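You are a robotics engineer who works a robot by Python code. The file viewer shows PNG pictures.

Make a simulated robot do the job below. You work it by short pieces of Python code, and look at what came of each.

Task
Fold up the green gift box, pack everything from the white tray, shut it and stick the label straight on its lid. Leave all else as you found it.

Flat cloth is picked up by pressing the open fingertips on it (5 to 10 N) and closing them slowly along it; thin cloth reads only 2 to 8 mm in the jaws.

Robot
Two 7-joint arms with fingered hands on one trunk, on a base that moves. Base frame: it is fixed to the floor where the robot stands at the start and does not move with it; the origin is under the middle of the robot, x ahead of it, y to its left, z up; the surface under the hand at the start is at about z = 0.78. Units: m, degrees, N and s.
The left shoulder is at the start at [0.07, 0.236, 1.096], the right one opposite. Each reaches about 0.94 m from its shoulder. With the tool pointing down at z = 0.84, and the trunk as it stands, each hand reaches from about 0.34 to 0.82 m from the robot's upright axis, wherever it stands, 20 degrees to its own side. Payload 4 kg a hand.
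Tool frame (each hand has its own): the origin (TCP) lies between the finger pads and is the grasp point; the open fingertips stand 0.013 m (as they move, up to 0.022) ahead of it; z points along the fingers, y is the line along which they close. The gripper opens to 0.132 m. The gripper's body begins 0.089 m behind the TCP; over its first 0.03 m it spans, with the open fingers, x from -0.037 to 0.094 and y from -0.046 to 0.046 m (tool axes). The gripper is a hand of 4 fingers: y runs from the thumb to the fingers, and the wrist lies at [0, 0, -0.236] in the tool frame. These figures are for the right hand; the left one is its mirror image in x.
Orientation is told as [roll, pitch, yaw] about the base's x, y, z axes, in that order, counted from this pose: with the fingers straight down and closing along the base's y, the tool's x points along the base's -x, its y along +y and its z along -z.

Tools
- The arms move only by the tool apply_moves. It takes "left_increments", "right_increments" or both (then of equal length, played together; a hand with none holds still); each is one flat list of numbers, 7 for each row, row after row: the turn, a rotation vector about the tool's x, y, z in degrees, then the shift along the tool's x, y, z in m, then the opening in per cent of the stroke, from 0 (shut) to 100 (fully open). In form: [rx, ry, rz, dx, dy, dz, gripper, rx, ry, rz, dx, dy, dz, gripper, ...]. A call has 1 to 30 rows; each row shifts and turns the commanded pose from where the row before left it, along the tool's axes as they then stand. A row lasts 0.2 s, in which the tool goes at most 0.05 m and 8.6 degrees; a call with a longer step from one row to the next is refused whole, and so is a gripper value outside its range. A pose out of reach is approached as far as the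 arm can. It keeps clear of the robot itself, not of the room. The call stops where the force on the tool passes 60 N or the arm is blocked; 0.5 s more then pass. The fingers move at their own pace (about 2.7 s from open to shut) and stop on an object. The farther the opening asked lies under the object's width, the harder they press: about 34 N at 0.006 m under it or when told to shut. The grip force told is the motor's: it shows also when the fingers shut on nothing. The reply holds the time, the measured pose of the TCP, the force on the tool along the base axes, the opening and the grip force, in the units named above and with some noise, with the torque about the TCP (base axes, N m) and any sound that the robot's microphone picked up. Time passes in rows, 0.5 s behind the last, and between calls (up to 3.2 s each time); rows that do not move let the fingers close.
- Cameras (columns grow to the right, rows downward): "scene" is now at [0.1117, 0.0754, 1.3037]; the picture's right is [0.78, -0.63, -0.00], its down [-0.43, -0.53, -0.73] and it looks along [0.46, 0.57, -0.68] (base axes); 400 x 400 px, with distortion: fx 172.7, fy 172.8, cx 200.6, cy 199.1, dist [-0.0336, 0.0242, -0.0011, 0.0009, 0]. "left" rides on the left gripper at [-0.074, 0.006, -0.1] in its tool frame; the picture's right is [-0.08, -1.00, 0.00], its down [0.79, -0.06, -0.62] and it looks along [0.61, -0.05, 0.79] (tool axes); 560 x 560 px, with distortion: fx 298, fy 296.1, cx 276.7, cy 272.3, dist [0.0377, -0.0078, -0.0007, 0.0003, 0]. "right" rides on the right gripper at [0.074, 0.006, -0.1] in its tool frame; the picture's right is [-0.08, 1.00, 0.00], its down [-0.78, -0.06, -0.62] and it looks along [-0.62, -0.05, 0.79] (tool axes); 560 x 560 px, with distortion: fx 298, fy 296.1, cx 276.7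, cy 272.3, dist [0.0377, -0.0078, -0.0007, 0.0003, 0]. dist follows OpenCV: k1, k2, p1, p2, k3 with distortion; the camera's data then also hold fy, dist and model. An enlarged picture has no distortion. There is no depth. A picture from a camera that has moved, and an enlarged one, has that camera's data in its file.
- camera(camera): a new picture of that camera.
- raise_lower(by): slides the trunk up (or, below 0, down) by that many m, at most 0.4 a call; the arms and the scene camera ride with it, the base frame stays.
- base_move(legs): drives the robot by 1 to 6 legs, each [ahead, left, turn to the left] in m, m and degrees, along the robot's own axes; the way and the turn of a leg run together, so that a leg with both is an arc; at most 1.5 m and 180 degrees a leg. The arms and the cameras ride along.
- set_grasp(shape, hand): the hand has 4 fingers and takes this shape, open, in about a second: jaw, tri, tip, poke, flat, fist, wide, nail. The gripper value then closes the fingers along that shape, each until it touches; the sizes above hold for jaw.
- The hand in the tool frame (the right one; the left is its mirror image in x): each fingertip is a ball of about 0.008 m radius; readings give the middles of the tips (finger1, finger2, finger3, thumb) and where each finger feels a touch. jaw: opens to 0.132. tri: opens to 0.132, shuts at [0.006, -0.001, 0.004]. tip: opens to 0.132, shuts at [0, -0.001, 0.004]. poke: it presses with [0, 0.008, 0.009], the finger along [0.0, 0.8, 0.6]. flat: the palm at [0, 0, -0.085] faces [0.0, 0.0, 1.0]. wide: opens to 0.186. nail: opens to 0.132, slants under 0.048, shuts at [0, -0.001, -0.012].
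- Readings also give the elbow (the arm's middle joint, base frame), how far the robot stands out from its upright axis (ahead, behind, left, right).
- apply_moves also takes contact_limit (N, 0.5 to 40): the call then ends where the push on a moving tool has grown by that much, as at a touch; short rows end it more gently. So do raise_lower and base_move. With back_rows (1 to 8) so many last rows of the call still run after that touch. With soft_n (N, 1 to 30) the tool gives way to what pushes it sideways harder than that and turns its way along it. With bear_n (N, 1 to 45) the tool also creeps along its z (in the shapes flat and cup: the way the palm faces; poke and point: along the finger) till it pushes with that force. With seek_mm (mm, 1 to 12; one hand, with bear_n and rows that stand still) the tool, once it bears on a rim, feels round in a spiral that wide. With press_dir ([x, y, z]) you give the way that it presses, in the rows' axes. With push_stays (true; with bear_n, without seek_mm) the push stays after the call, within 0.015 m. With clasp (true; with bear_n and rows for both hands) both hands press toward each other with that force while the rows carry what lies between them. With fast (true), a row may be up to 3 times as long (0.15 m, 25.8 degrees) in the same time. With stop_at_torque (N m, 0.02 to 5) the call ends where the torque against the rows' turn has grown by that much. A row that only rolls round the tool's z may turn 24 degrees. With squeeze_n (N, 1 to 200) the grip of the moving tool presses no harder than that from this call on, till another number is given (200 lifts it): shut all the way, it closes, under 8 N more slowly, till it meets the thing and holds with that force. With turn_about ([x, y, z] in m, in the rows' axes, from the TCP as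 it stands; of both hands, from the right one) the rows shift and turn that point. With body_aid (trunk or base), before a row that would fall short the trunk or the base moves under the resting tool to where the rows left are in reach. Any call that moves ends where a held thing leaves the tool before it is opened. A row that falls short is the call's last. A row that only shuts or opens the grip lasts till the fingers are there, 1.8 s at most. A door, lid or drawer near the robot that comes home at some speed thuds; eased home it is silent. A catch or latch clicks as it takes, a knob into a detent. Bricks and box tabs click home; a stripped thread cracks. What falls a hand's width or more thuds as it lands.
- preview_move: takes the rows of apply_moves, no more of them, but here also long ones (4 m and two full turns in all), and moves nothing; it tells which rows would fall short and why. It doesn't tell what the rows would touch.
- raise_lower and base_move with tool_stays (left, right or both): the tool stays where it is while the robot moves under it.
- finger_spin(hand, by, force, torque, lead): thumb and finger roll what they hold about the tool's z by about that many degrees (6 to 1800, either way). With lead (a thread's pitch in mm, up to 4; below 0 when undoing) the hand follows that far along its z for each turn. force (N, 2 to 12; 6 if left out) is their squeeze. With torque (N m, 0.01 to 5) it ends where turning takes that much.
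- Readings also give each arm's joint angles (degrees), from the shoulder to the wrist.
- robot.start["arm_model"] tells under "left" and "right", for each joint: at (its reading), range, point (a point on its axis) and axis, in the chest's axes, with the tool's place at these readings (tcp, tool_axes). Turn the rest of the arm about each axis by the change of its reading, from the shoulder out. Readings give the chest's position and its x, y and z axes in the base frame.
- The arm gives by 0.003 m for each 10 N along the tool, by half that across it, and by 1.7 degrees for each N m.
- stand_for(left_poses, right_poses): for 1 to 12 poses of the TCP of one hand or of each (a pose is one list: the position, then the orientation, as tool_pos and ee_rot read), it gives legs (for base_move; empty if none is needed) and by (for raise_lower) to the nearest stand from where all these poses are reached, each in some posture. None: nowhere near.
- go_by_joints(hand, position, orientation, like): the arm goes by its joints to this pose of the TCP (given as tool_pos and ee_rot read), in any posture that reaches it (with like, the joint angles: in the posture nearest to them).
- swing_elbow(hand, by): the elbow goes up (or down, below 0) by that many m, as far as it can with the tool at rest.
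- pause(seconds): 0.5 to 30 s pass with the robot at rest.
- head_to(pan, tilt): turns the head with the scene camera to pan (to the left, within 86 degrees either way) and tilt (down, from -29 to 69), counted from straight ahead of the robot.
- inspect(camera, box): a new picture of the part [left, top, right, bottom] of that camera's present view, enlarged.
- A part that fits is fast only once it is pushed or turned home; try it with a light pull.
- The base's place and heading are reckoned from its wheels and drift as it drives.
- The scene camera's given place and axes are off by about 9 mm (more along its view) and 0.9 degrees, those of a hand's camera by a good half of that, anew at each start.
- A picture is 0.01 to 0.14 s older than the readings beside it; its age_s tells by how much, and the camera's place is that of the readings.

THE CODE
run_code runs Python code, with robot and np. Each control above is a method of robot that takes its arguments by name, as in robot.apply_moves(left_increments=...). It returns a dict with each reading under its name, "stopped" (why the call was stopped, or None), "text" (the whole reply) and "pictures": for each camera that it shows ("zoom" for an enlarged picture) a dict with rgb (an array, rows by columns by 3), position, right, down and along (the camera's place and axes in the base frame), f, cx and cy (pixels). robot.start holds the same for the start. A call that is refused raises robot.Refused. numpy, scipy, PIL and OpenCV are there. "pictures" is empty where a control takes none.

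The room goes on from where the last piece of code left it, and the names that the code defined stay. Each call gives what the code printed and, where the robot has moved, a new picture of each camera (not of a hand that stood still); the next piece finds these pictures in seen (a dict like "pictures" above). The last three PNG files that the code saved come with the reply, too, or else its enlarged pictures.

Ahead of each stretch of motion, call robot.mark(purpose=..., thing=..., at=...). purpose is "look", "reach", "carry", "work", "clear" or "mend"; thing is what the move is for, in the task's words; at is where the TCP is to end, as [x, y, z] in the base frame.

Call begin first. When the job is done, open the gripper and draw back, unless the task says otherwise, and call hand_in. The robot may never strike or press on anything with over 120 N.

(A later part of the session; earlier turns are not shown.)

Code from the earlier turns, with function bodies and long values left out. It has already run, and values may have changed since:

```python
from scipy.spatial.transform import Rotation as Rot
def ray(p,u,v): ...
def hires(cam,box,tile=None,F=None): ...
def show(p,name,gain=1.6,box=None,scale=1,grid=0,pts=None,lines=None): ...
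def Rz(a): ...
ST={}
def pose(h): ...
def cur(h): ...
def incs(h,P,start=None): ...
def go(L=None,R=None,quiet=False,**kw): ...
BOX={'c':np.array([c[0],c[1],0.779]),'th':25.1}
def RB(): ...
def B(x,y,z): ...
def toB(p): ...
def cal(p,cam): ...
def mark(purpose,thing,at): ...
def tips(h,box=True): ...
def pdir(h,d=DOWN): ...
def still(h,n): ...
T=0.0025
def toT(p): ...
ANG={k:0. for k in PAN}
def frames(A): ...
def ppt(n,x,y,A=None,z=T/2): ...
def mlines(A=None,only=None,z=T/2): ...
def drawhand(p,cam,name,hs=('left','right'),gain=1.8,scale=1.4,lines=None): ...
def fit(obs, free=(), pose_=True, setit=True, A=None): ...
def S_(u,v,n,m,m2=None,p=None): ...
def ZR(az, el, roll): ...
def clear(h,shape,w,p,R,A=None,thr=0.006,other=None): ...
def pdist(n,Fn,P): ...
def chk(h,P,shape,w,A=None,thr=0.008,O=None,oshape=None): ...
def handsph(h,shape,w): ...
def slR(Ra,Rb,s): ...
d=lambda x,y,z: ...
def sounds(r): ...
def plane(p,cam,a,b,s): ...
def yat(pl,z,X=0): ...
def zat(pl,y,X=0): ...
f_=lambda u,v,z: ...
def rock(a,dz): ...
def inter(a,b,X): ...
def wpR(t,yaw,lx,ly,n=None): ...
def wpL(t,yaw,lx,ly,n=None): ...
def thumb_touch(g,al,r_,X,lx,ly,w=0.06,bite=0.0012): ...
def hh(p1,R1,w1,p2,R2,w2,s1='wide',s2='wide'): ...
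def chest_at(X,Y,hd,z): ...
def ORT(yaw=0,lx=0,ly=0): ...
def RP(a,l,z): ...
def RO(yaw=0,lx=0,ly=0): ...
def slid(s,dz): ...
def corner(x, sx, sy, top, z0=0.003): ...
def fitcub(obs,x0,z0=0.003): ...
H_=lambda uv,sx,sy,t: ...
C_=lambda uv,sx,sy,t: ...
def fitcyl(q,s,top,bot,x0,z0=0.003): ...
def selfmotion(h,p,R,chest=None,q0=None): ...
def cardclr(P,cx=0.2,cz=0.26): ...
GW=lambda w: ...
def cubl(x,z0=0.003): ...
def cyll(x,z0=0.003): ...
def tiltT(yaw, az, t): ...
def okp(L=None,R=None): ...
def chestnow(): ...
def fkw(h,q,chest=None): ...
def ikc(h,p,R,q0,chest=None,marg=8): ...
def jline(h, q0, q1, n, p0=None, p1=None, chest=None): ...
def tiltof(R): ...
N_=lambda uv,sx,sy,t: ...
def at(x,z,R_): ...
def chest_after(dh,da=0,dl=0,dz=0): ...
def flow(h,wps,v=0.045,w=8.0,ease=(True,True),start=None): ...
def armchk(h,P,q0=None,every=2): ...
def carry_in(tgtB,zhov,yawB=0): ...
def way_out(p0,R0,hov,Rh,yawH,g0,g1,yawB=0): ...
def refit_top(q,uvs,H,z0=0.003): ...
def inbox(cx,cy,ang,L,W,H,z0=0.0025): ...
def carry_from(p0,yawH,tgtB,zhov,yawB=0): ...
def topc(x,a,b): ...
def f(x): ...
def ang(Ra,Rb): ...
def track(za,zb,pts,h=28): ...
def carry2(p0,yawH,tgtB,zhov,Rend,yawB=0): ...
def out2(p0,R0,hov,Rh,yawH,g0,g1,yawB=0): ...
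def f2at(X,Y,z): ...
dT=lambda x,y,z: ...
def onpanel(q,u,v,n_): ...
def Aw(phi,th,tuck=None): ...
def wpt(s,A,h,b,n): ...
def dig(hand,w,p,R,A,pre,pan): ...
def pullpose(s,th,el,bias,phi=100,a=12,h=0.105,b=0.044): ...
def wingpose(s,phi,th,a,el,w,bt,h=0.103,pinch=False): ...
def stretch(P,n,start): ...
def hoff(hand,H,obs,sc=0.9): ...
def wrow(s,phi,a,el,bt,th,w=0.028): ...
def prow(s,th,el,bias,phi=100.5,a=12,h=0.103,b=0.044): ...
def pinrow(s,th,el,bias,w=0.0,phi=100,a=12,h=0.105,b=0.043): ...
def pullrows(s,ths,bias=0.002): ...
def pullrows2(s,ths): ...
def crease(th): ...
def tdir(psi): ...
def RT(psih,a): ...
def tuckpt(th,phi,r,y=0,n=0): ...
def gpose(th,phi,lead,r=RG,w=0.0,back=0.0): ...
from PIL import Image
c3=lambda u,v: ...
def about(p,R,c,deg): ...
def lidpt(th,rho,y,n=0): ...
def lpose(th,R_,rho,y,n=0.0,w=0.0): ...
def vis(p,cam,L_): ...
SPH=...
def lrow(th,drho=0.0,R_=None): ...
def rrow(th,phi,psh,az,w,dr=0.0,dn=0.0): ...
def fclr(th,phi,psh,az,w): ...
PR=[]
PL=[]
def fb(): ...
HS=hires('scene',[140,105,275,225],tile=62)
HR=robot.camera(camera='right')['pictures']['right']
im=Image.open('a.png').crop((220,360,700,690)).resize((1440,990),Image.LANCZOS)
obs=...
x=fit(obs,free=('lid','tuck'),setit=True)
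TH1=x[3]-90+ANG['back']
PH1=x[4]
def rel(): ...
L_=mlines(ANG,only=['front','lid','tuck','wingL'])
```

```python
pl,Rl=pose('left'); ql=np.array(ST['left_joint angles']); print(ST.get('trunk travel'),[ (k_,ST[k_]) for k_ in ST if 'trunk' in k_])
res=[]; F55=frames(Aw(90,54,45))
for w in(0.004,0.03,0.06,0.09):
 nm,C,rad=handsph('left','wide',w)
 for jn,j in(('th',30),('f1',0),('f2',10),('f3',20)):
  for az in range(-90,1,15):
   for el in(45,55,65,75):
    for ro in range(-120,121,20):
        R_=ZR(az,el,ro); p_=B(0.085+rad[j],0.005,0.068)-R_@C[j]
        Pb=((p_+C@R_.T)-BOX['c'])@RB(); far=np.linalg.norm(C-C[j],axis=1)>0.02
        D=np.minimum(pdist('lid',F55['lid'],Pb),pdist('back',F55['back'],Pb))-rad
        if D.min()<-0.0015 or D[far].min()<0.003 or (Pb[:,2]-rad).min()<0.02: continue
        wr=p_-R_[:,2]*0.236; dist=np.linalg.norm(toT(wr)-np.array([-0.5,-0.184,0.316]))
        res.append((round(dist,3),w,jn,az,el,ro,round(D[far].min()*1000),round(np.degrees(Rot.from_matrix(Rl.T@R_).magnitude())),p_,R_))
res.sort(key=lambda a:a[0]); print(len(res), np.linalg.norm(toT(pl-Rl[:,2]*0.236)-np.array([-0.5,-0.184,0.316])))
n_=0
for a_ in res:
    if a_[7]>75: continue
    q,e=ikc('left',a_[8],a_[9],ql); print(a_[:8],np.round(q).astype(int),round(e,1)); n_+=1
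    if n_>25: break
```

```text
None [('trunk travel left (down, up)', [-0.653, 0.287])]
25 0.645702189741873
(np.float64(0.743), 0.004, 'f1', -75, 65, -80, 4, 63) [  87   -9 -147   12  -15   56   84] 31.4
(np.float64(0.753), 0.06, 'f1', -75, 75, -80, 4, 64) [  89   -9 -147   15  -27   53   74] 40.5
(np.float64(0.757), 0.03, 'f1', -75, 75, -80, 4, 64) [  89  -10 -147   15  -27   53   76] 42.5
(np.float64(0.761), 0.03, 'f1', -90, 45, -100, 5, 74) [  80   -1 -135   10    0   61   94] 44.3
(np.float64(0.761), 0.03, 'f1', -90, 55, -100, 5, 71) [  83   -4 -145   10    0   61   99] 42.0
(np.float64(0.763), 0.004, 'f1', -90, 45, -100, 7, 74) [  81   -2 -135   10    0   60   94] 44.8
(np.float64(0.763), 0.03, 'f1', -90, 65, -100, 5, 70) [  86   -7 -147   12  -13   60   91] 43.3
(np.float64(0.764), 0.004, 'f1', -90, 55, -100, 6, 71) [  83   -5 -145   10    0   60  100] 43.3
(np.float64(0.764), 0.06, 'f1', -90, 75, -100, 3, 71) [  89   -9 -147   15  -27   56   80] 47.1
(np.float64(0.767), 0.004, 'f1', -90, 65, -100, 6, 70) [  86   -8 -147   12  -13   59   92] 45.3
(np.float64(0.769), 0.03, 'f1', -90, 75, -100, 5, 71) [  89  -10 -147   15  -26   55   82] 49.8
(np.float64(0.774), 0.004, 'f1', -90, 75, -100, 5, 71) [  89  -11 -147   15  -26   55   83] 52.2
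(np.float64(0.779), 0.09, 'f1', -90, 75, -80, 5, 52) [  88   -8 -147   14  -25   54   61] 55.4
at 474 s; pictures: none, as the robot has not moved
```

```python
def lsph(w):
    nm,C,rad=handsph('left','wide',w); return nm,C,rad
EDG=np.array([0.0836,0.0,0.0777]); print(ppt('back',0.16,0))
res=[]; F55=frames(Aw(90,54,45))
for w in(0.004,0.03,0.06):
 nm,C,rad=lsph(w)
 for jn,j0 in(('th',30),('f1',0),('f3',20)):
  for az in range(-90,1,15):
   for el in(35,45,55,65):
    for ro in range(-120,121,15):
        R_=ZR(az,el,ro); Rb=RB().T@R_
        for (ja,jb) in((j0,j0+3),(j0+3,j0+6)):
            v_=Rb@(C[jb]-C[ja]); sl=np.degrees(np.arctan2(v_[2],-v_[0]))   # slope of the link rising toward the robot
            if not 47<sl<95 or np.hypot(v_[0],v_[2])<0.012: continue
            nb=np.array([np.sin(np.radians(sl)),0,np.cos(np.radians(sl))]); cm=(C[ja]+C[jb])/2; rm=(rad[ja]+rad[jb])/2
            pb=EDG+[0,0.01,0]+nb*(rm+0.00125)-Rb@cm; Pb=pb+C@Rb.T; far=np.linalg.norm(C-cm,axis=1)>0.024
            D=np.minimum(pdist('lid',F55['lid'],Pb),pdist('back',F55['back'],Pb))-rad
            if D.min()<-0.0015 or D[far].min()<0.004 or (Pb[:,2]-rad).min()<0.02: continue
            p_=B(*pb); wr=p_-R_[:,2]*0.236; dist=np.linalg.norm(toT(wr)-np.array([-0.5,-0.184,0.316]))
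            res.append((round(float(dist),3),w,jn,ja-j0,az,el,ro,round(sl),round(D[far].min()*1000),round(np.degrees(Rot.from_matrix(Rl.T@R_).magnitude())),p_,R_))
res.sort(key=lambda a:a[0]); print(len(res))
for a_ in res[:25]:
    q,e=ikc('left',a_[10],a_[11],ql); print(a_[:10],np.round(q).astype(int),round(e,1))
print(ST['text'] if 'text' in ST else '', [(k_,ST[k_]) for k_ in ST if 'stands' in k_ or 'robot' in k_])
```

```text
[0.0844 0.     0.0776]
707
(0.668, 0.06, 'f3', 3, -30, 45, 120, 48, 7, 103) [  94   -4 -131   37  -21   13  -84] 0.0
(0.67, 0.004, 'f1', 3, -45, 45, 45, 50, 5, 42) [  89    1 -119   35  -23   21  -33] 0.0
(0.67, 0.06, 'f1', 3, -30, 45, 60, 48, 5, 48) [  91   -3 -122   34  -26   11  -34] 0.0
(0.671, 0.06, 'f3', 3, -30, 45, 105, 48, 8, 89) [  93   -3 -131   35  -21   14  -70] 0.0
(0.672, 0.004, 'f3', 3, -45, 45, 120, 53, 6, 114) [  92    0 -131   36  -13   24  -96] 0.0
(0.672, 0.06, 'f1', 3, -30, 45, 45, 48, 8, 36) [  90   -2 -119   32  -27   12  -23] 0.0
(0.672, 0.06, 'f3', 3, -30, 45, 90, 48, 9, 75) [  92   -2 -129   34  -21   15  -58] 0.0
(0.675, 0.004, 'f3', 3, -45, 45, 105, 52, 6, 99) [  91    0 -131   34  -13   26  -82] 0.0
(0.675, 0.03, 'f3', 3, -45, 45, 120, 50, 7, 114) [  92   -2 -131   34  -14   25  -96] 0.0
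(0.676, 0.004, 'f3', 3, -45, 45, 75, 50, 5, 70) [  88    1 -126   31  -17   26  -59] 0.0
(0.676, 0.004, 'f3', 3, -45, 45, 90, 51, 6, 85) [  90    0 -129   32  -14   27  -70] 0.0
(0.676, 0.004, 'f3', 3, -15, 55, 90, 52, 6, 63) [  90  -12 -132   21  -38   19  -49] 0.0
(0.678, 0.03, 'f3', 3, -60, 35, 120, 51, 5, 126) [  87    2 -131   31    5   35 -102] 0.0
(0.678, 0.06, 'f3', 3, -60, 35, 120, 54, 6, 126) [  88    2 -131   31    4   35 -101] 0.0
(0.679, 0.06, 'f3', 3, -45, 45, 120, 54, 8, 114) [  91   -4 -131   31  -14   26  -96] 0.0
(0.68, 0.004, 'f3', 3, -15, 55, 105, 52, 7, 76) [  89  -15 -139   17  -35   25  -59] 0.0
(0.68, 0.004, 'f3', 3, 0, 55, 105, 51, 7, 67) [  88  -19 -147   14  -40   24  -42] 2.3
(0.68, 0.03, 'f3', 3, -45, 45, 105, 48, 7, 99) [  90   -2 -131   30  -14   28  -82] 0.0
(0.681, 0.06, 'th', 0, -45, 55, -75, 47, 5, 84) [  92   -9 -126   22  -34   33   88] 0.0
(0.682, 0.004, 'f3', 3, -30, 55, 75, 54, 5, 58) [  88  -10 -134   18  -30   29  -46] 0.0
(0.683, 0.004, 'f1', 3, -15, 55, 60, 52, 7, 38) [  88  -18 -147   15  -32   29   -6] 0.1
(0.683, 0.004, 'f3', 3, -15, 55, 120, 53, 7, 90) [  89  -16 -145   16  -32   28  -68] 0.1
(0.684, 0.004, 'f1', 3, -30, 55, 60, 54, 5, 44) [  89  -14 -138   17  -29   31  -25] 0.0
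(0.684, 0.004, 'f3', 3, -60, 35, 105, 51, 4, 112) [  83    1 -131   22    6   40  -87] 0.0
(0.685, 0.004, 'f3', 3, -30, 55, 90, 55, 8, 72) [  88  -12 -140   16  -26   33  -55] 0.0
 [('robot x, y, heading', [-0.215, 0.1421, 23.3]), ('stands out', [0.806, 0.288, 0.338, 0.523])]
at 474 s; pictures: none, as the robot has not moved
```

```python
def ray2(p,cam,u,v):
    o,dr=ray(cal(p,cam),u,v); o=toB(o); dr=RB().T@dr; return o[[0,2]],dr[[0,2]]/np.hypot(dr[0],dr[2])
def tri2(rs):
    A_=np.array([[-dr[1],dr[0]] for o,dr in rs]); b_=np.array([-dr[1]*o[0]+dr[0]*o[1] for o,dr in rs]); x_=np.linalg.lstsq(A_,b_,rcond=None)[0]; return np.round(x_*1000,1),np.round((A_@x_-b_)*1000,1)
sc=lambda u,v:ray2(HS,'scene',*(np.array(c3(u,v))/1.05)); hr=lambda u,v:ray2(HR,'right',u/1.6,v/1.6)
print('crease outer',tri2([sc(400,176),sc(1100,175),hr(40,0),hr(165,205),hr(335,510)]),np.round(ppt('lid',0.321,0,z=0)*1000,1))
print('tip outer',tri2([sc(400,490),sc(800,491),hr(309,210),hr(377,410),hr(426,545)]),np.round(ppt('tuck',0.391,0,z=0)*1000,1))
print('wall top inner',tri2([sc(200,621),sc(600,621),hr(583,20),hr(556,200),hr(524,465)]),np.round(ppt('front',-0.16,0.05,z=T)*1000,1))
print('wall bottom',tri2([sc(200,849),sc(600,850),hr(790,0),hr(690,250)]))
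print(hr(165,205),sc(400,176), np.round(tips('right')[3]*1000,1))
```

```text
crease outer (array([-60.8, 170. ]), array([ 0.1, -0.4,  2.4,  2.2, -4.3])) [-52.4   0.  162.5]
tip outer (array([-127.3,  153.5]), array([ 0. , -0.1, -0.4, -0.4,  0.8])) [-121.8    0.   148.1]
wall top inner (array([-107.1,   97.7]), array([-0.1, -0.4, -0.3, -0.5,  1.4])) [-88.6  50.   77.5]
wall bottom (array([-82.7,  -1.2]), array([ 0.1, -0.1, -1.2,  1.1]))
(array([-0.1773,  0.1658]), array([0.9999, 0.0162])) (array([-0.571 ,  0.5907]), array([ 0.7714, -0.6363])) [-90.  -13.  167.8]
at 474 s; pictures: none, as the robot has not moved
```

```python
def ramp(az,el,ro,w,y=0.0,gap=0.0,ja=3,jb=6):
    nm,C,rad=lsph(w); R_=ZR(az,el,ro); Rb=RB().T@R_
    v_=Rb@(C[jb]-C[ja]); sl=np.degrees(np.arctan2(v_[2],-v_[0])); nb=np.array([np.sin(np.radians(sl)),0,np.cos(np.radians(sl))])
    cm=(C[ja]+C[jb])/2; rm=(rad[ja]+rad[jb])/2; pb=np.array([0.0844,y,0.0785])+nb*(rm+0.00125+gap)-Rb@cm
    Pb=pb+C@Rb.T; D=np.minimum(pdist('lid',F55['lid'],Pb),pdist('back',F55['back'],Pb))-rad
    return B(*pb),R_,nb,sl,{n_:round(min(D[i] for i in range(len(nm)) if nm[i]==n_)*1000) for n_ in dict.fromkeys(nm)}
for cfg in((-45,46,45,0.02),(-40,47,45,0.03),(-35,48,45,0.045),(-45,48,55,0.03),(-35,48,55,0.03)):
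    p_,R_,nb,sl,D=ramp(*cfg); q,e=ikc('left',p_,R_,ql); print(cfg,np.round(toB(p_)*1000),round(sl),np.round(q).astype(int),round(e,1),{a:b for a,b in D.items() if b<16})
```

```text
(-45, 46, 45, 0.02) [134. -30.  93.] 47 [  88   -5 -122   25  -23   27  -32] 0.0 {'f1d': 15, 'f1m': 1, 'f1p': 2, 'f2d': 13, 'f2m': 7, 'f2p': 10, 'f3m': 13}
(-40, 47, 45, 0.03) [140. -26.  94.] 46 [  88   -6 -122   23  -26   24  -30] 0.0 {'f1m': 1, 'f1p': 2, 'f2d': 15, 'f2m': 8, 'f2p': 11, 'f3m': 15}
(-35, 48, 45, 0.045) [147. -21.  94.] 48 [  89   -9 -131   22  -23   26  -17] 0.0 {'f1d': 15, 'f1m': 1, 'f1p': 3, 'f2m': 9, 'f2p': 12}
(-45, 48, 55, 0.03) [133. -36.  93.] 48 [  88   -8 -131   20  -19   33  -34] 0.0 {'f1d': 15, 'f1m': 1, 'f1p': 3, 'f2d': 9, 'f2m': 3, 'f2p': 6, 'f3d': 7, 'f3m': 5, 'f3p': 10}
(-35, 48, 55, 0.03) [138. -28.  94.] 45 [  90   -6 -126   28  -26   20  -30] 0.0 {'f1m': 1, 'f1p': 2, 'f2d': 13, 'f2m': 6, 'f2p': 8, 'f3d': 14, 'f3m': 10, 'f3p': 13}
at 474 s; pictures: none, as the robot has not moved
```

```python
ROFF=np.array([-0.004,0,0.004])
def trow(th,phi,r_,psh=58,az=20,w=0.06,dn=0.0,y=-0.012):
    R_=RT(psh,az); t_,n_=tdir(th+phi); c_=crease(th)+t_*r_+n_*(0.0097+dn)+ROFF; c_[1]=y
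    return (B(*c_)-R_@np.array([0,-(w/2+0.010),0.0035]),R_,GW(w))
t_,n_=tdir(TH1+PH1); a_=tips('right')[3]-ROFF-crease(TH1); print(a_@t_,a_@n_, np.round(toB(trow(TH1,PH1,a_@t_,59,20.8,0.051)[0])*1000,1),np.round(toB(pose('right')[0])*1000,1))
WL=0.025; RC=(-42,46,48,WL)
pe,Re,nb,sl,D=ramp(*RC,y=-0.002,gap=0.007); print(sl,np.round(toB(pe)*1000))
pl,Rl,_=cur('left')
PL=flow('left',[(pl+d(0.022,-0.004,0.006),slR(Rl,Re,0.3),GW(0.010)),(pe+d(-0.018,0.010,0.026),slR(Rl,Re,0.85),GW(WL)),(pe,Re,GW(WL))],v=0.022,w=7.5)
n=len(PL); ra=a_@t_
PR=[]
for i in range(n):
    u=0.5-0.5*np.cos(np.pi*(i+1)/n); PR.append(trow(TH1-1.0*min(2*u,1),PH1-6*min(2*u,1),ra+(0.061-ra)*u,59-u,20.8-0.8*u,0.051+0.014*u))
print(n,np.round(toB(PR[-1][0])*1000))
chk('left',PL,'wide',lambda i,b:max(b[2]/100*0.186,0.002),Aw(90,57,40),0.007)
print(okp(PL,PR))
```

```text
0.03171787463800817 0.009174536455131537 [-111.2  -13.2  139.6] [-111.2  -13.2  138.8]
45.11601017083439 [140. -31.  99.]
9 [-143.  -13.  138.]
left 0 ['lid~f1d 3']
every row is in reach
left fingertips at the last pose, as now bent (base frame): [[0.593, 0.456, 0.867], [0.594, 0.431, 0.87], [0.602, 0.416, 0.888], [0.601, 0.438, 0.88]]
right fingertips at the last pose, as now bent (base frame): [[0.329, 0.321, 0.88], [0.315, 0.339, 0.885], [0.301, 0.357, 0.889], [0.348, 0.353, 0.944]]
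True
at 474 s; pictures: scene
```

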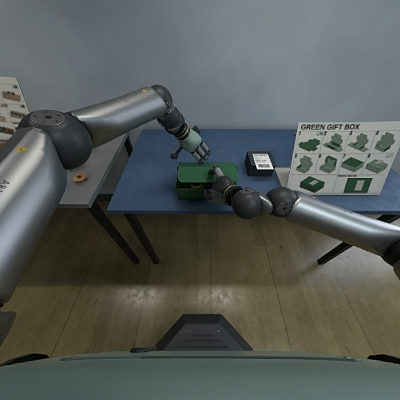

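```python
mark('mend','gift box (backstop at its hinge) and tuck flap',PL[-1][0])
r=go(PL,PR); fb()
pl,Rl,g_=cur('left'); nW=RB()@nb
PL=[(pl-nW*a_,Rl,g_) for a_ in(0.003,0.005,0.007,0.009,0.011,0.013,0.015)]
if okp(PL,None): r=go(PL,None,contact_limit=2.2)
fb(); print(np.round((pose('left')[0]-pl)@nW*1000,1))
HS=hires('scene',[140,105,275,225],tile=62); drawhand(HS,'scene','a.png',scale=1.05,hs=(),lines=mlines(Aw(90,57.6,37.3),only=['front','lid','tuck']))
HR=robot.camera(camera='right')['pictures']['right']
L_=mlines(Aw(90,57.6,37.3),only=['front','lid','tuck'])
show(cal(HR,'right'),'c.png',1.6,scale=1.3,lines=vis(HR,'right',L_))
```

```text
t 476.9 stopped: None
  left [0.5956 0.4363 0.8786]  box[141.  -31.1  98.6] rot [-35.7, 27.3, 104.2] F [0.9, 0.3, -0.1] w 0.0253 g 0.0 q [  88   -6 -122   24  -25   25  -33]
  right [0.3288 0.3418 0.9168]  box[-141.5  -14.3  136.8] rot [-59.9, -10.7, 130.2] F [-0.7, 1.2, 0.1] w 0.0652 g 0.1 q [ 51  43 -68 128 -28 -63 -77]
  | right_touch: [-, -, -, [0.0024, -0.0347, 0.0091]]
  | left joints allow a turn about the tool's z of: [160.0, -220.0]
  | right joints allow a turn about the tool's z of: [220.0, -150.0]
FL [ 0.9 -0.1 -0.1] FR [-0.2  1.4  0.1] thumb [-115.9  -13.2  171. ] [0.0001, -0.0426, 0.004]
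every row is in reach
left fingertips at the last pose, as now bent (base frame): [[0.57, 0.442, 0.843], [0.575, 0.422, 0.854], [0.579, 0.401, 0.864], [0.604, 0.441, 0.877]]
t 478.0 stopped: stopped in row 3 (left hand): the force on the tool changed by as much as was asked; the commanded pose now lies on the row's line, as far along as the tool got
  left [0.5942 0.4349 0.8775]  box[139.2 -31.8  97.5] rot [-35.6, 27.3, 104.3] F [0.5, -0.6, 0.5] w 0.0253 g 0.0 q [  89   -5 -121   27  -26   23  -33]
  | left_touch: [[-0.0257, 0.0559, -0.0394], -, -, -]
  | right_touch: [-, -, -, [0.0025, -0.0351, 0.0082]]
  | left joints allow a turn about the tool's z of: [160.0, -220.0]
  | stopped in row 3 (left hand): the force on the tool changed by as much as was asked; the commanded pose now lies on the row's line, as far along as the tool got
FL [ 0.2 -0.7  0.5] FR [ 0.  -0.2  1. ] thumb [-118.5  -14.7  168.9] [0.0002, -0.0415, 0.002]
-2.1
at 478 s; pictures: scene, right, left, a.png, c.png
```

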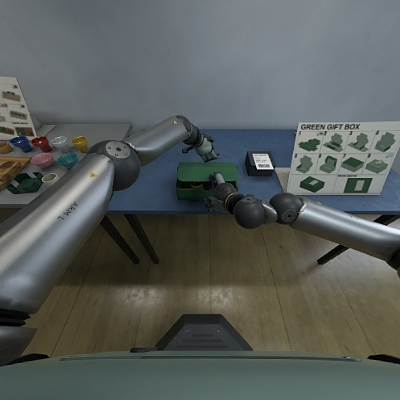

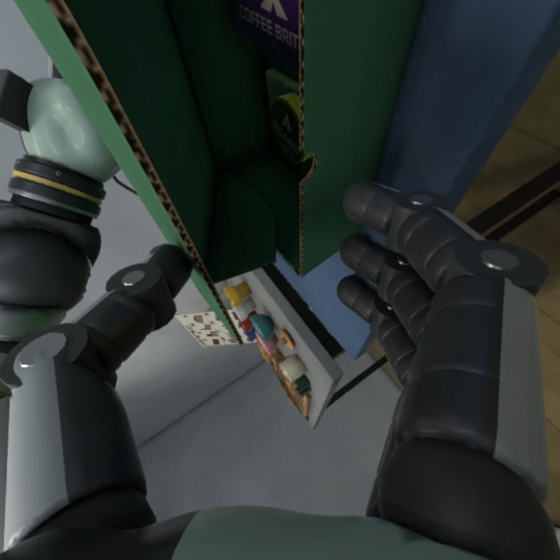

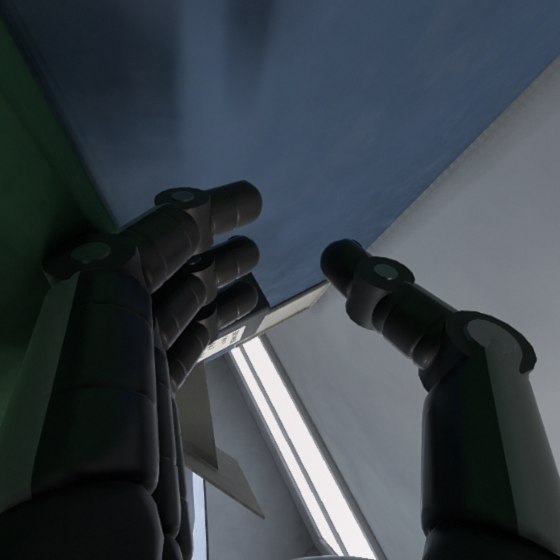

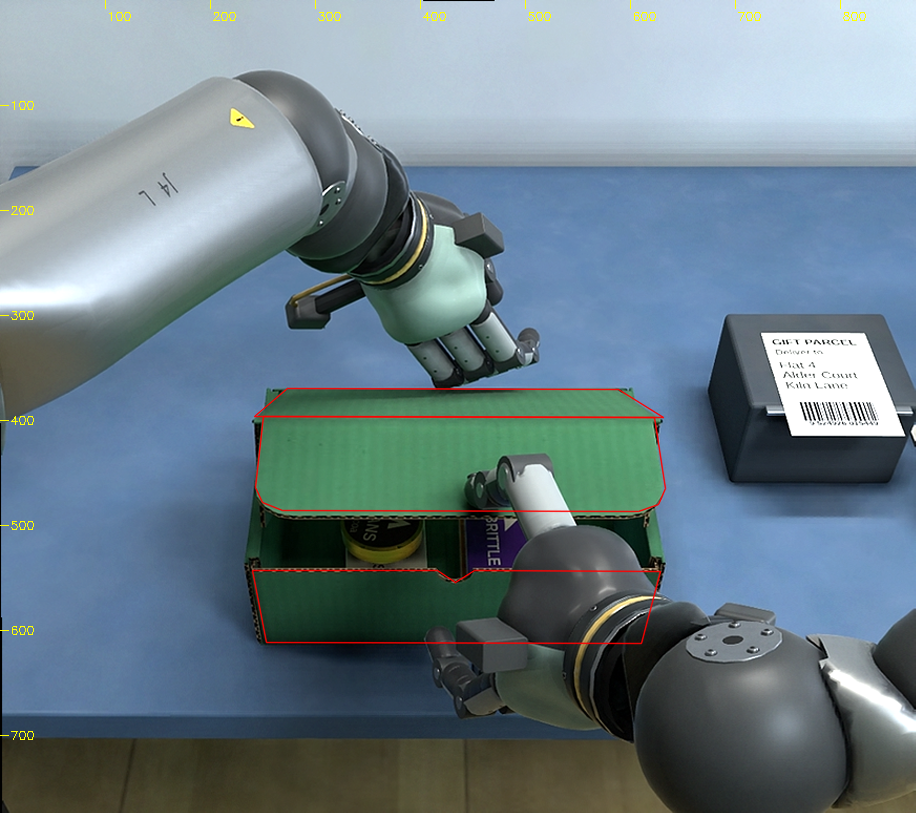

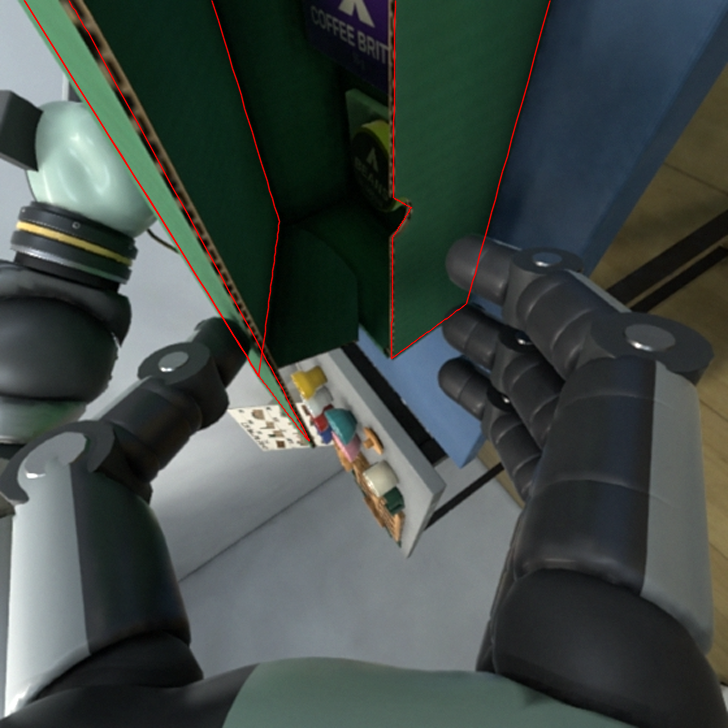

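```python
pl,Rl=pose('left'); cp=toB(pl+Rl@np.array([-0.0257,0.0559,-0.0394])); print(np.round(cp*1000,1))
nm,C,rad=lsph(0.0253); Pb=((pl+C@Rl.T)-BOX['c'])@RB()
for i in range(10): print(nm[i],np.round(C[i]*1000),np.round(Pb[i]*1000,1),rad[i])
print(np.round(tips('left')*1000,1))
z_=robot.inspect(camera='left',box=[0,140,200,340])['pictures']['zoom']; im=np.clip((z_['rgb']/255.)**0.6*1.8*255,0,255).astype(np.uint8); Image.fromarray(im).resize((840,840)).save('b.png')
HL=robot.camera(camera='left')['pictures']['left']; show(cal(HL,'left'),'c.png',2.5,scale=1.5,lines=vis(HL,'left',mlines(Aw(90,57.6,37.3),only=['back','lid'],z=0)))
```

```text
[75.   0.8 85.3]
f1d [-23.  21.   5.] [127.4 -16.8  72.7] 0.008
f1d [-23.  25.  -1.] [120.4 -14.6  74.9] 0.0085
f1d [-23.  30.  -8.] [113.4 -12.4  77.1] 0.009
f1m [-23.  34. -14.] [106.4 -10.2  79.3] 0.0095
f1m [-23.  36. -25.] [99.4 -5.5 86.4] 0.01
f1m [-23.  37. -36.] [92.4 -0.7 93.4] 0.010499999999999999
f1p [-23.  39. -46.] [ 85.4   4.  100.4] 0.011
f1p [-23.  36. -59.] [ 81.6  10.  110.7] 0.01125
f1p [-23.  33. -71.] [ 77.7  15.9 121. ] 0.0115
f1p [-23.  30. -83.] [ 73.9  21.9 131.3] 0.01175
[[127.5 -16.7  73.5]
 [125.1 -36.3  83.7]
 [121.  -57.3  93.4]
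 [158.9 -29.8 106.9]]
at 478 s; pictures: b.png, c.png
```

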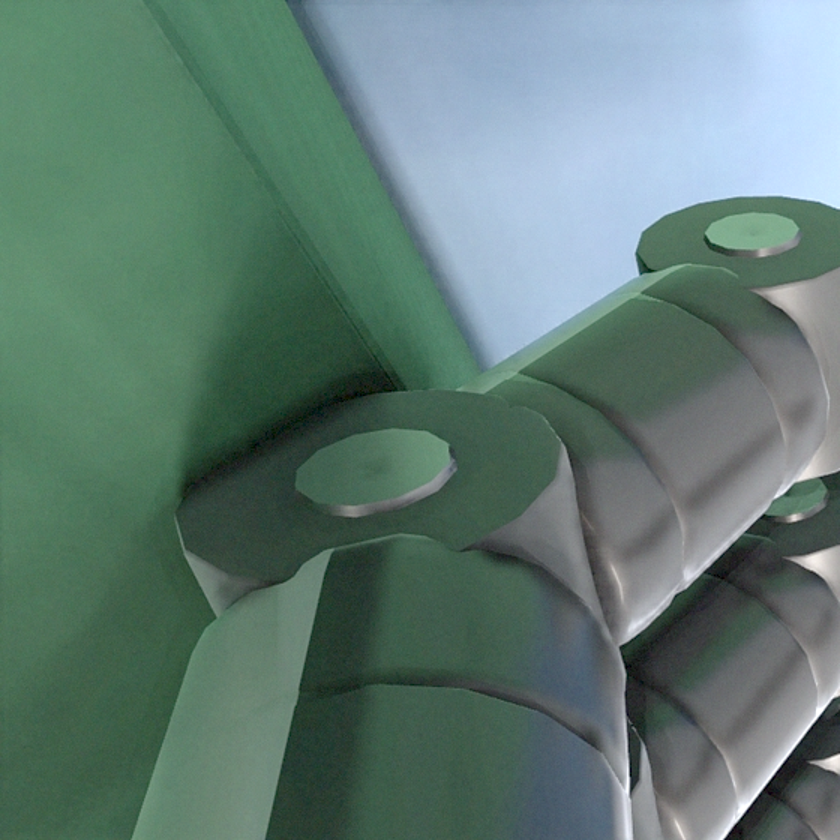

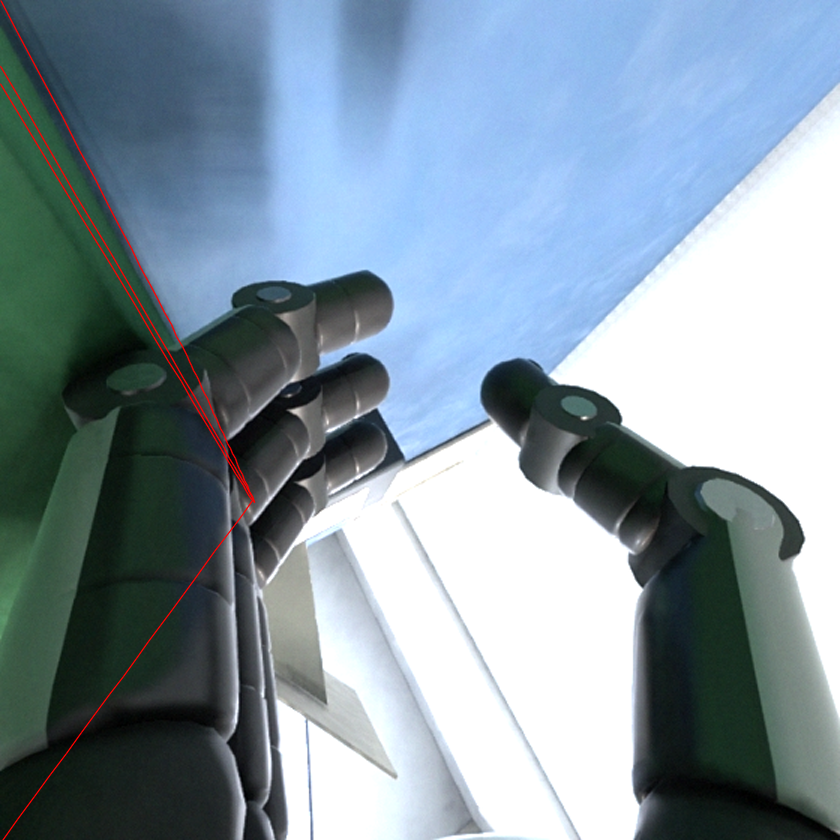

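```python
mark('work','gift box (hold it down at the hinge)',pose('left')[0])
r=go(still('left',5),None,bear_n=4.5,press_dir=pdir('left',RB()@(-tdir(57.6)[1])),push_stays=True); fb()
R1=0.0606; us=np.array([0.03,0.1,0.19,0.28,0.37,0.46,0.55,0.64,0.73,0.82,0.9,0.96,1.0]); PR=[]
for u in us:
    th=57.6+1.9*u*u; phi=40.5+(103-40.5)*u; r_=R1-0.0087*np.radians(th+phi-98.1)-0.002*u
    b=trow(th,phi,r_,58,20,0.065,dn=-0.0005); PR.append(b)
    o=clear('right','wide',0.065,b[0]-d(*ROFF),b[1],Aw(90,th,phi),0.010)+clear('right','wide',0.065,b[0],b[1],Aw(90,th,phi),0.010)
    print('%.1f %.0f r %.1f'%(th,phi,r_*1000),np.round(toB(b[0])*1000),[a for a in o if not a.startswith('tuck~th')])
print(np.round(toB(trow(57.6,40.5,R1,58,20,0.065)[0])*1000,1),np.round(toB(pose('right')[0])*1000,1))
print(okp(None,PR))
```

```text
t 479.1 stopped: None
  left [0.5918 0.4344 0.8767]  box[136.8 -31.4  96.7] rot [-35.3, 27.2, 104.3] F [1.2, 1.2, 4.4] w 0.0253 g 0.1 q [  89   -5 -121   26  -26   23  -33]
  | left_mean force: [1.53, 0.34, 3.08]
  | left_still pressing with: 4.5
  | left_touch: [[-0.0259, 0.0545, -0.0394], -, -, -]
  | right_mean force: [-0.11, 0.07, 0.4]
  | left joints allow a turn about the tool's z of: [160.0, -220.0]
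FL [1.6 0.6 4.4] FR [-1.4 -0.3  0.6] thumb [-117.8  -13.3  168.2] [-0.0007, -0.0413, 0.0036]
57.6 42 r 60.3 [-142.  -13.  132.] []
57.6 47 r 59.4 [-141.  -13.  128.] []
57.7 52 r 58.4 [-139.  -13.  122.] []
57.7 58 r 57.4 [-137.  -13.  117.] []
57.9 64 r 56.3 [-134.  -13.  111.] []
58.0 69 r 55.3 [-131.  -13.  107.] []
58.2 75 r 54.2 [-128.  -13.  102.] []
58.4 80 r 53.1 [-124.  -13.   98.] []
58.6 86 r 52.1 [-120.  -13.   94.] []
58.9 92 r 51.0 [-116.  -13.   91.] []
59.1 97 r 50.0 [-112.  -13.   88.] []
59.4 100 r 49.3 [-109.  -13.   86.] []
59.5 103 r 48.8 [-107.  -13.   85.] []
[-142.2  -13.2  134.7] [-142.2  -15.1  134.7]
every row is in reach
right fingertips at the last pose, as now bent (base frame): [[0.358, 0.334, 0.825], [0.343, 0.352, 0.83], [0.33, 0.37, 0.833], [0.382, 0.368, 0.9]]
True
at 479 s; pictures: scene
```

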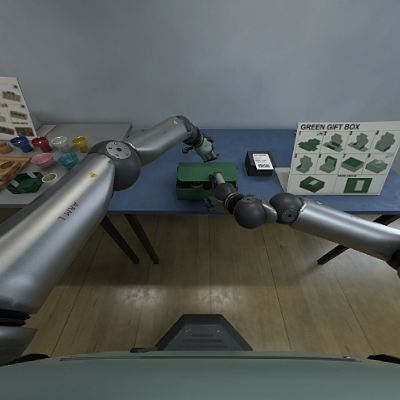

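```python
mark('work','tuck flap of the gift box lid',PR[-1][0])
r=go(None,PR[:8],contact_limit=15); fb()
def look(th,phi):
    global HS,HR
    L_=mlines(Aw(90,th,phi),only=['front','lid','tuck'])
    HS=hires('scene',[140,105,275,225],tile=62); drawhand(HS,'scene','a.png',scale=1.05,hs=(),lines=L_)
    HR=robot.camera(camera='right')['pictures']['right']; show(cal(HR,'right'),'c.png',1.6,scale=1.6,lines=vis(HR,'right',L_))
look(58.4,80)
```

```text
t 481.4 stopped: None
  right [0.3424 0.3498 0.8795]  box[-125.9  -12.2   99.5] rot [-60.0, -10.0, 130.4] F [-4.0, -1.3, 2.5] w 0.0636 g 0.1 q [ 51  43 -77 123 -10 -59 -90]
  | left_still pressing with: 4.5
  | left_touch: [[-0.0262, 0.0554, -0.0386], -, -, -]
  | right_touch: [-, -, -, [0.006, -0.046, 0.0145]]
  | right joints allow a turn about the tool's z of: [210.0, -140.0]
FL [ 3.2 -0.9  3.6] FR [-4.2  0.4  2.5] thumb [-101.2  -10.9  132.1] [0.0004, -0.0407, 0.0041]
at 481 s; pictures: scene, right, a.png, c.png
```

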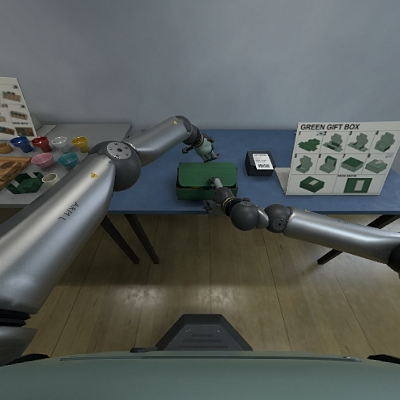

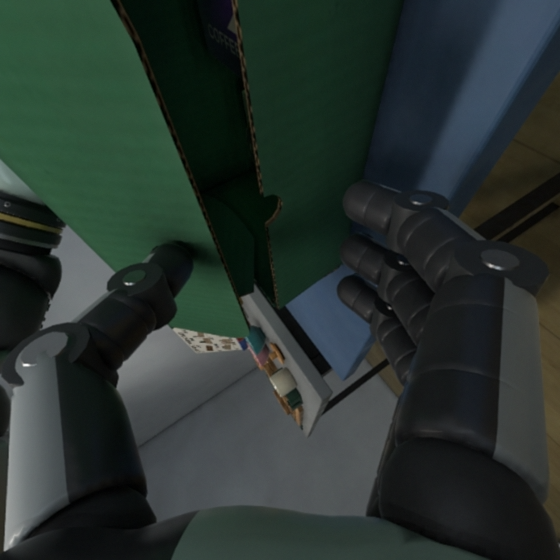

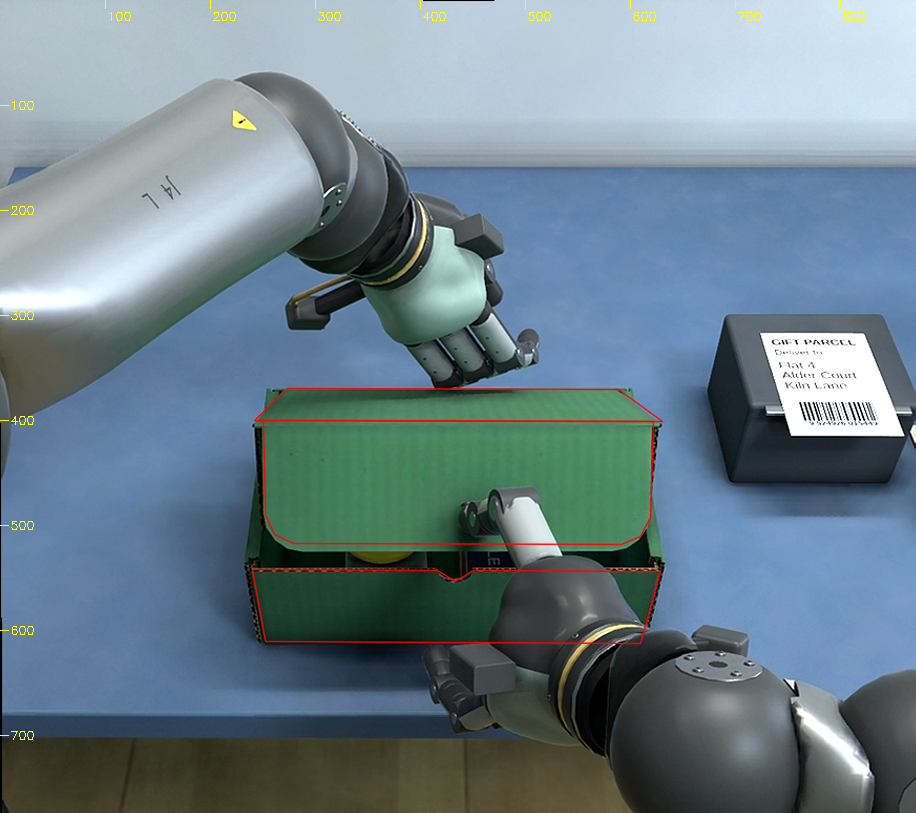

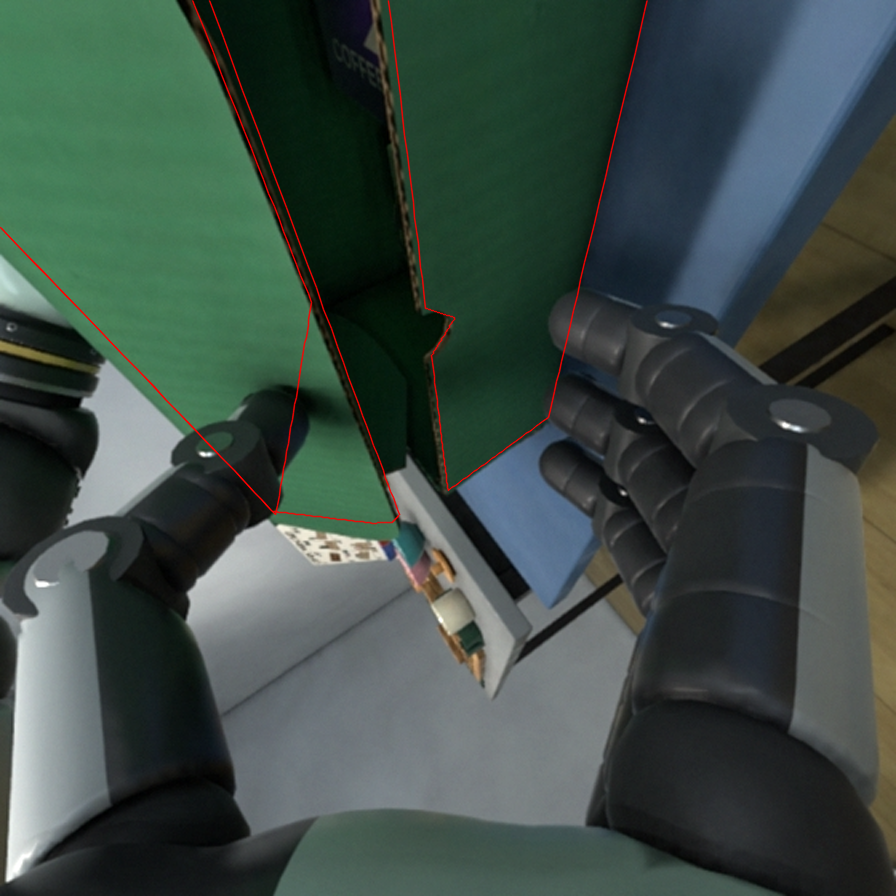

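```python
r=go(None,PR[8:],contact_limit=15); fb(); look(60.5,101)
```

```text
t 483.1 stopped: None
  right [0.3589 0.3552 0.8653]  box[-108.6  -13.6   85.3] rot [-59.6, -10.7, 130.0] F [-4.3, -0.1, 2.9] w 0.0666 g 0.1 q [ 51  42 -77 118  -9 -56 -90]
  | left_still pressing with: 4.5
  | left_touch: [[-0.0267, 0.0546, -0.0391], -, -, -]
  | right_touch: [-, -, -, [0.0059, -0.0487, 0.0142]]
  | right joints allow a turn about the tool's z of: [210.0, -140.0]
FL [ 4.1 -0.9  3.7] FR [-4.   1.6  2.9] thumb [-82.8 -12.3 120. ] [-0.0003, -0.0431, 0.0037]
at 483 s; pictures: scene, right, a.png, c.png
```

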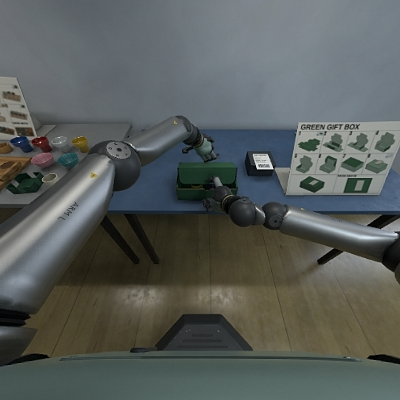

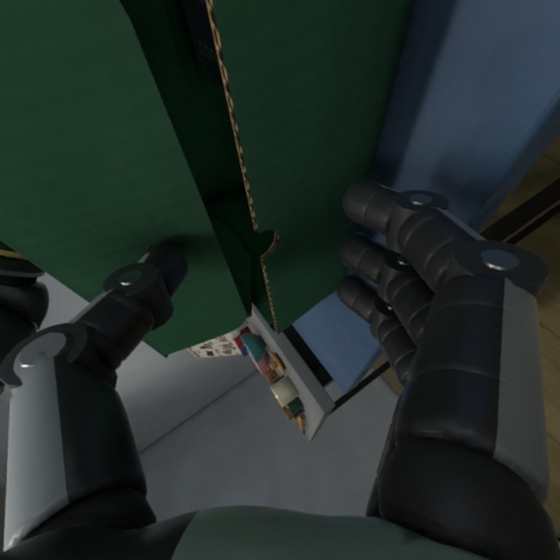

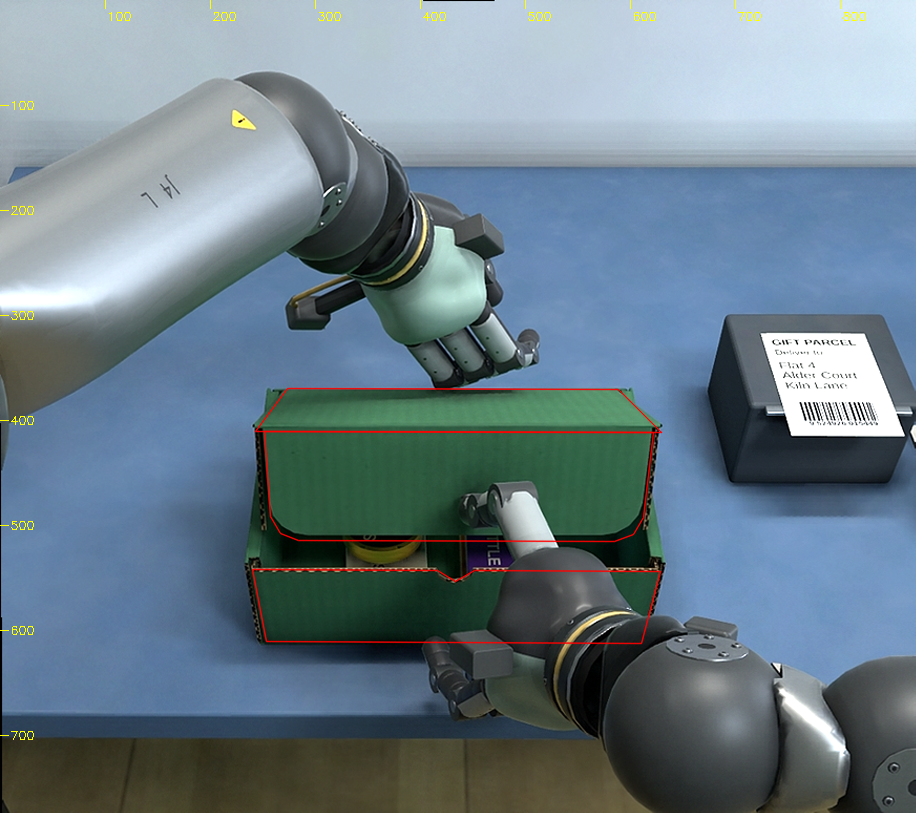

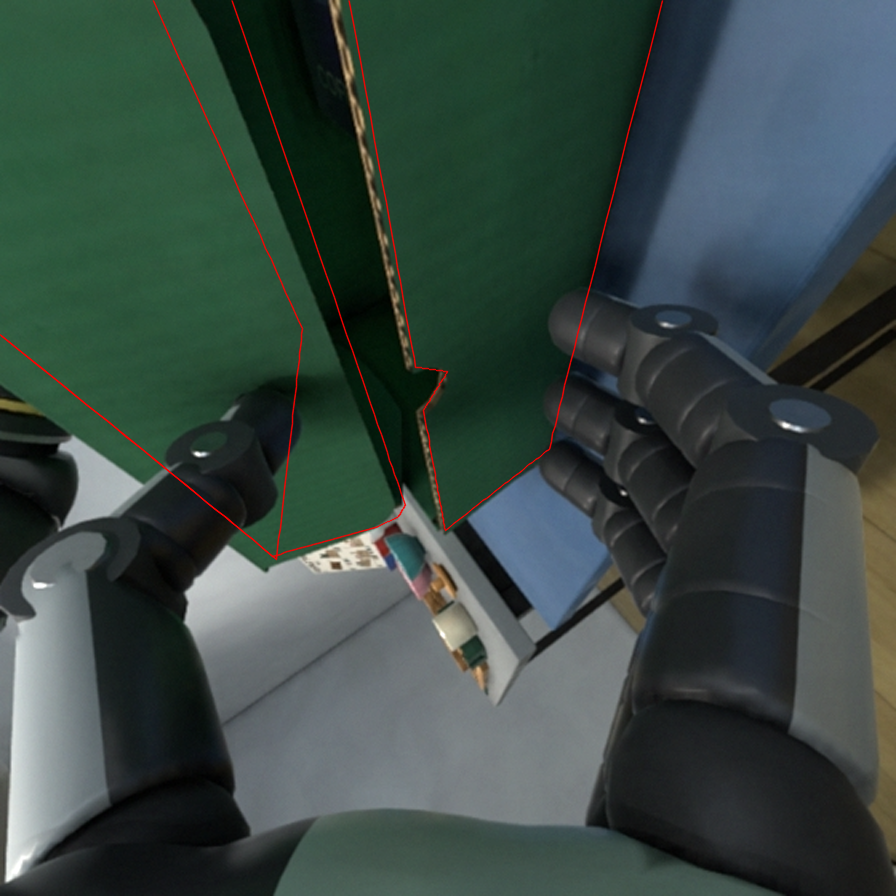

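```python
PR=[]; p00=trow(59.5,103,0.0488,58,20,0.065,dn=-0.0005)
for u in(0.08,0.22,0.38,0.54,0.7,0.85,0.96,1.0):
    th=59.5+10.2*u; phi=103-2.5*u; psh=58-3*u; r_=0.0488-0.012*np.radians(th+phi-162.5+(58-psh))+0.001*u
    b=trow(th,phi,r_,psh,20,0.065,dn=-0.0005); PR.append(b)
    o=clear('right','wide',0.065,b[0],b[1],Aw(90,th,phi),0.012)
    print('%.1f %.0f r %.1f'%(th,phi,r_*1000),np.round(toB(b[0]+b[1]@np.array([0,-0.0425,0.0035]))*1000),[a for a in o if not a.startswith('tuck~th')])
IR=incs('right',PR,start=p00); print(np.round((p00[0]-pose('right')[0])*1000,1))
if okp(None,PR):
    mark('work','lid of the green gift box',PR[-1][0]); r=go(None,PR,contact_limit=8); fb(); look(69.7,100.5)
```

```text
60.3 103 r 48.7 [-82. -12. 117.] []
61.7 102 r 48.5 [-83. -12. 114.] []
63.4 102 r 48.3 [-85. -12. 109.] []
65.0 102 r 48.1 [-86. -12. 105.] []
66.6 101 r 47.9 [-86. -12. 101.] []
68.2 101 r 47.7 [-87. -12.  96.] ['front~thd 9']
69.3 101 r 47.6 [-88. -12.  93.] ['front~thd 6', 'table~f1d 12']
69.7 100 r 47.6 [-88. -12.  92.] ['front~thd 5', 'table~f1d 11']
[ 1.2  1.  -0. ]
every row is in reach
right fingertips at the last pose, as now bent (base frame): [[0.352, 0.331, 0.798], [0.338, 0.348, 0.803], [0.324, 0.367, 0.807], [0.381, 0.367, 0.871]]
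t 485.2 stopped: None
  right [0.3562 0.354  0.8367]  box[-111.5  -13.7   56.7] rot [-56.3, -11.4, 129.5] F [-0.4, 0.4, 0.2] w 0.0641 g 0.0 q [ 50  42 -77 116 -12 -55 -88]
  | left_still pressing with: 4.5
  | left_touch: [[-0.0258, 0.0573, -0.0402], -, -, -]
  | right joints allow a turn about the tool's z of: [210.0, -140.0]
FL [1.1 0.7 4.9] FR [-0.2  0.5  0.2] thumb [-84.1 -12.7  88.7] [0.0004, -0.042, 0.004]
at 485 s; pictures: scene, right, a.png, c.png
```

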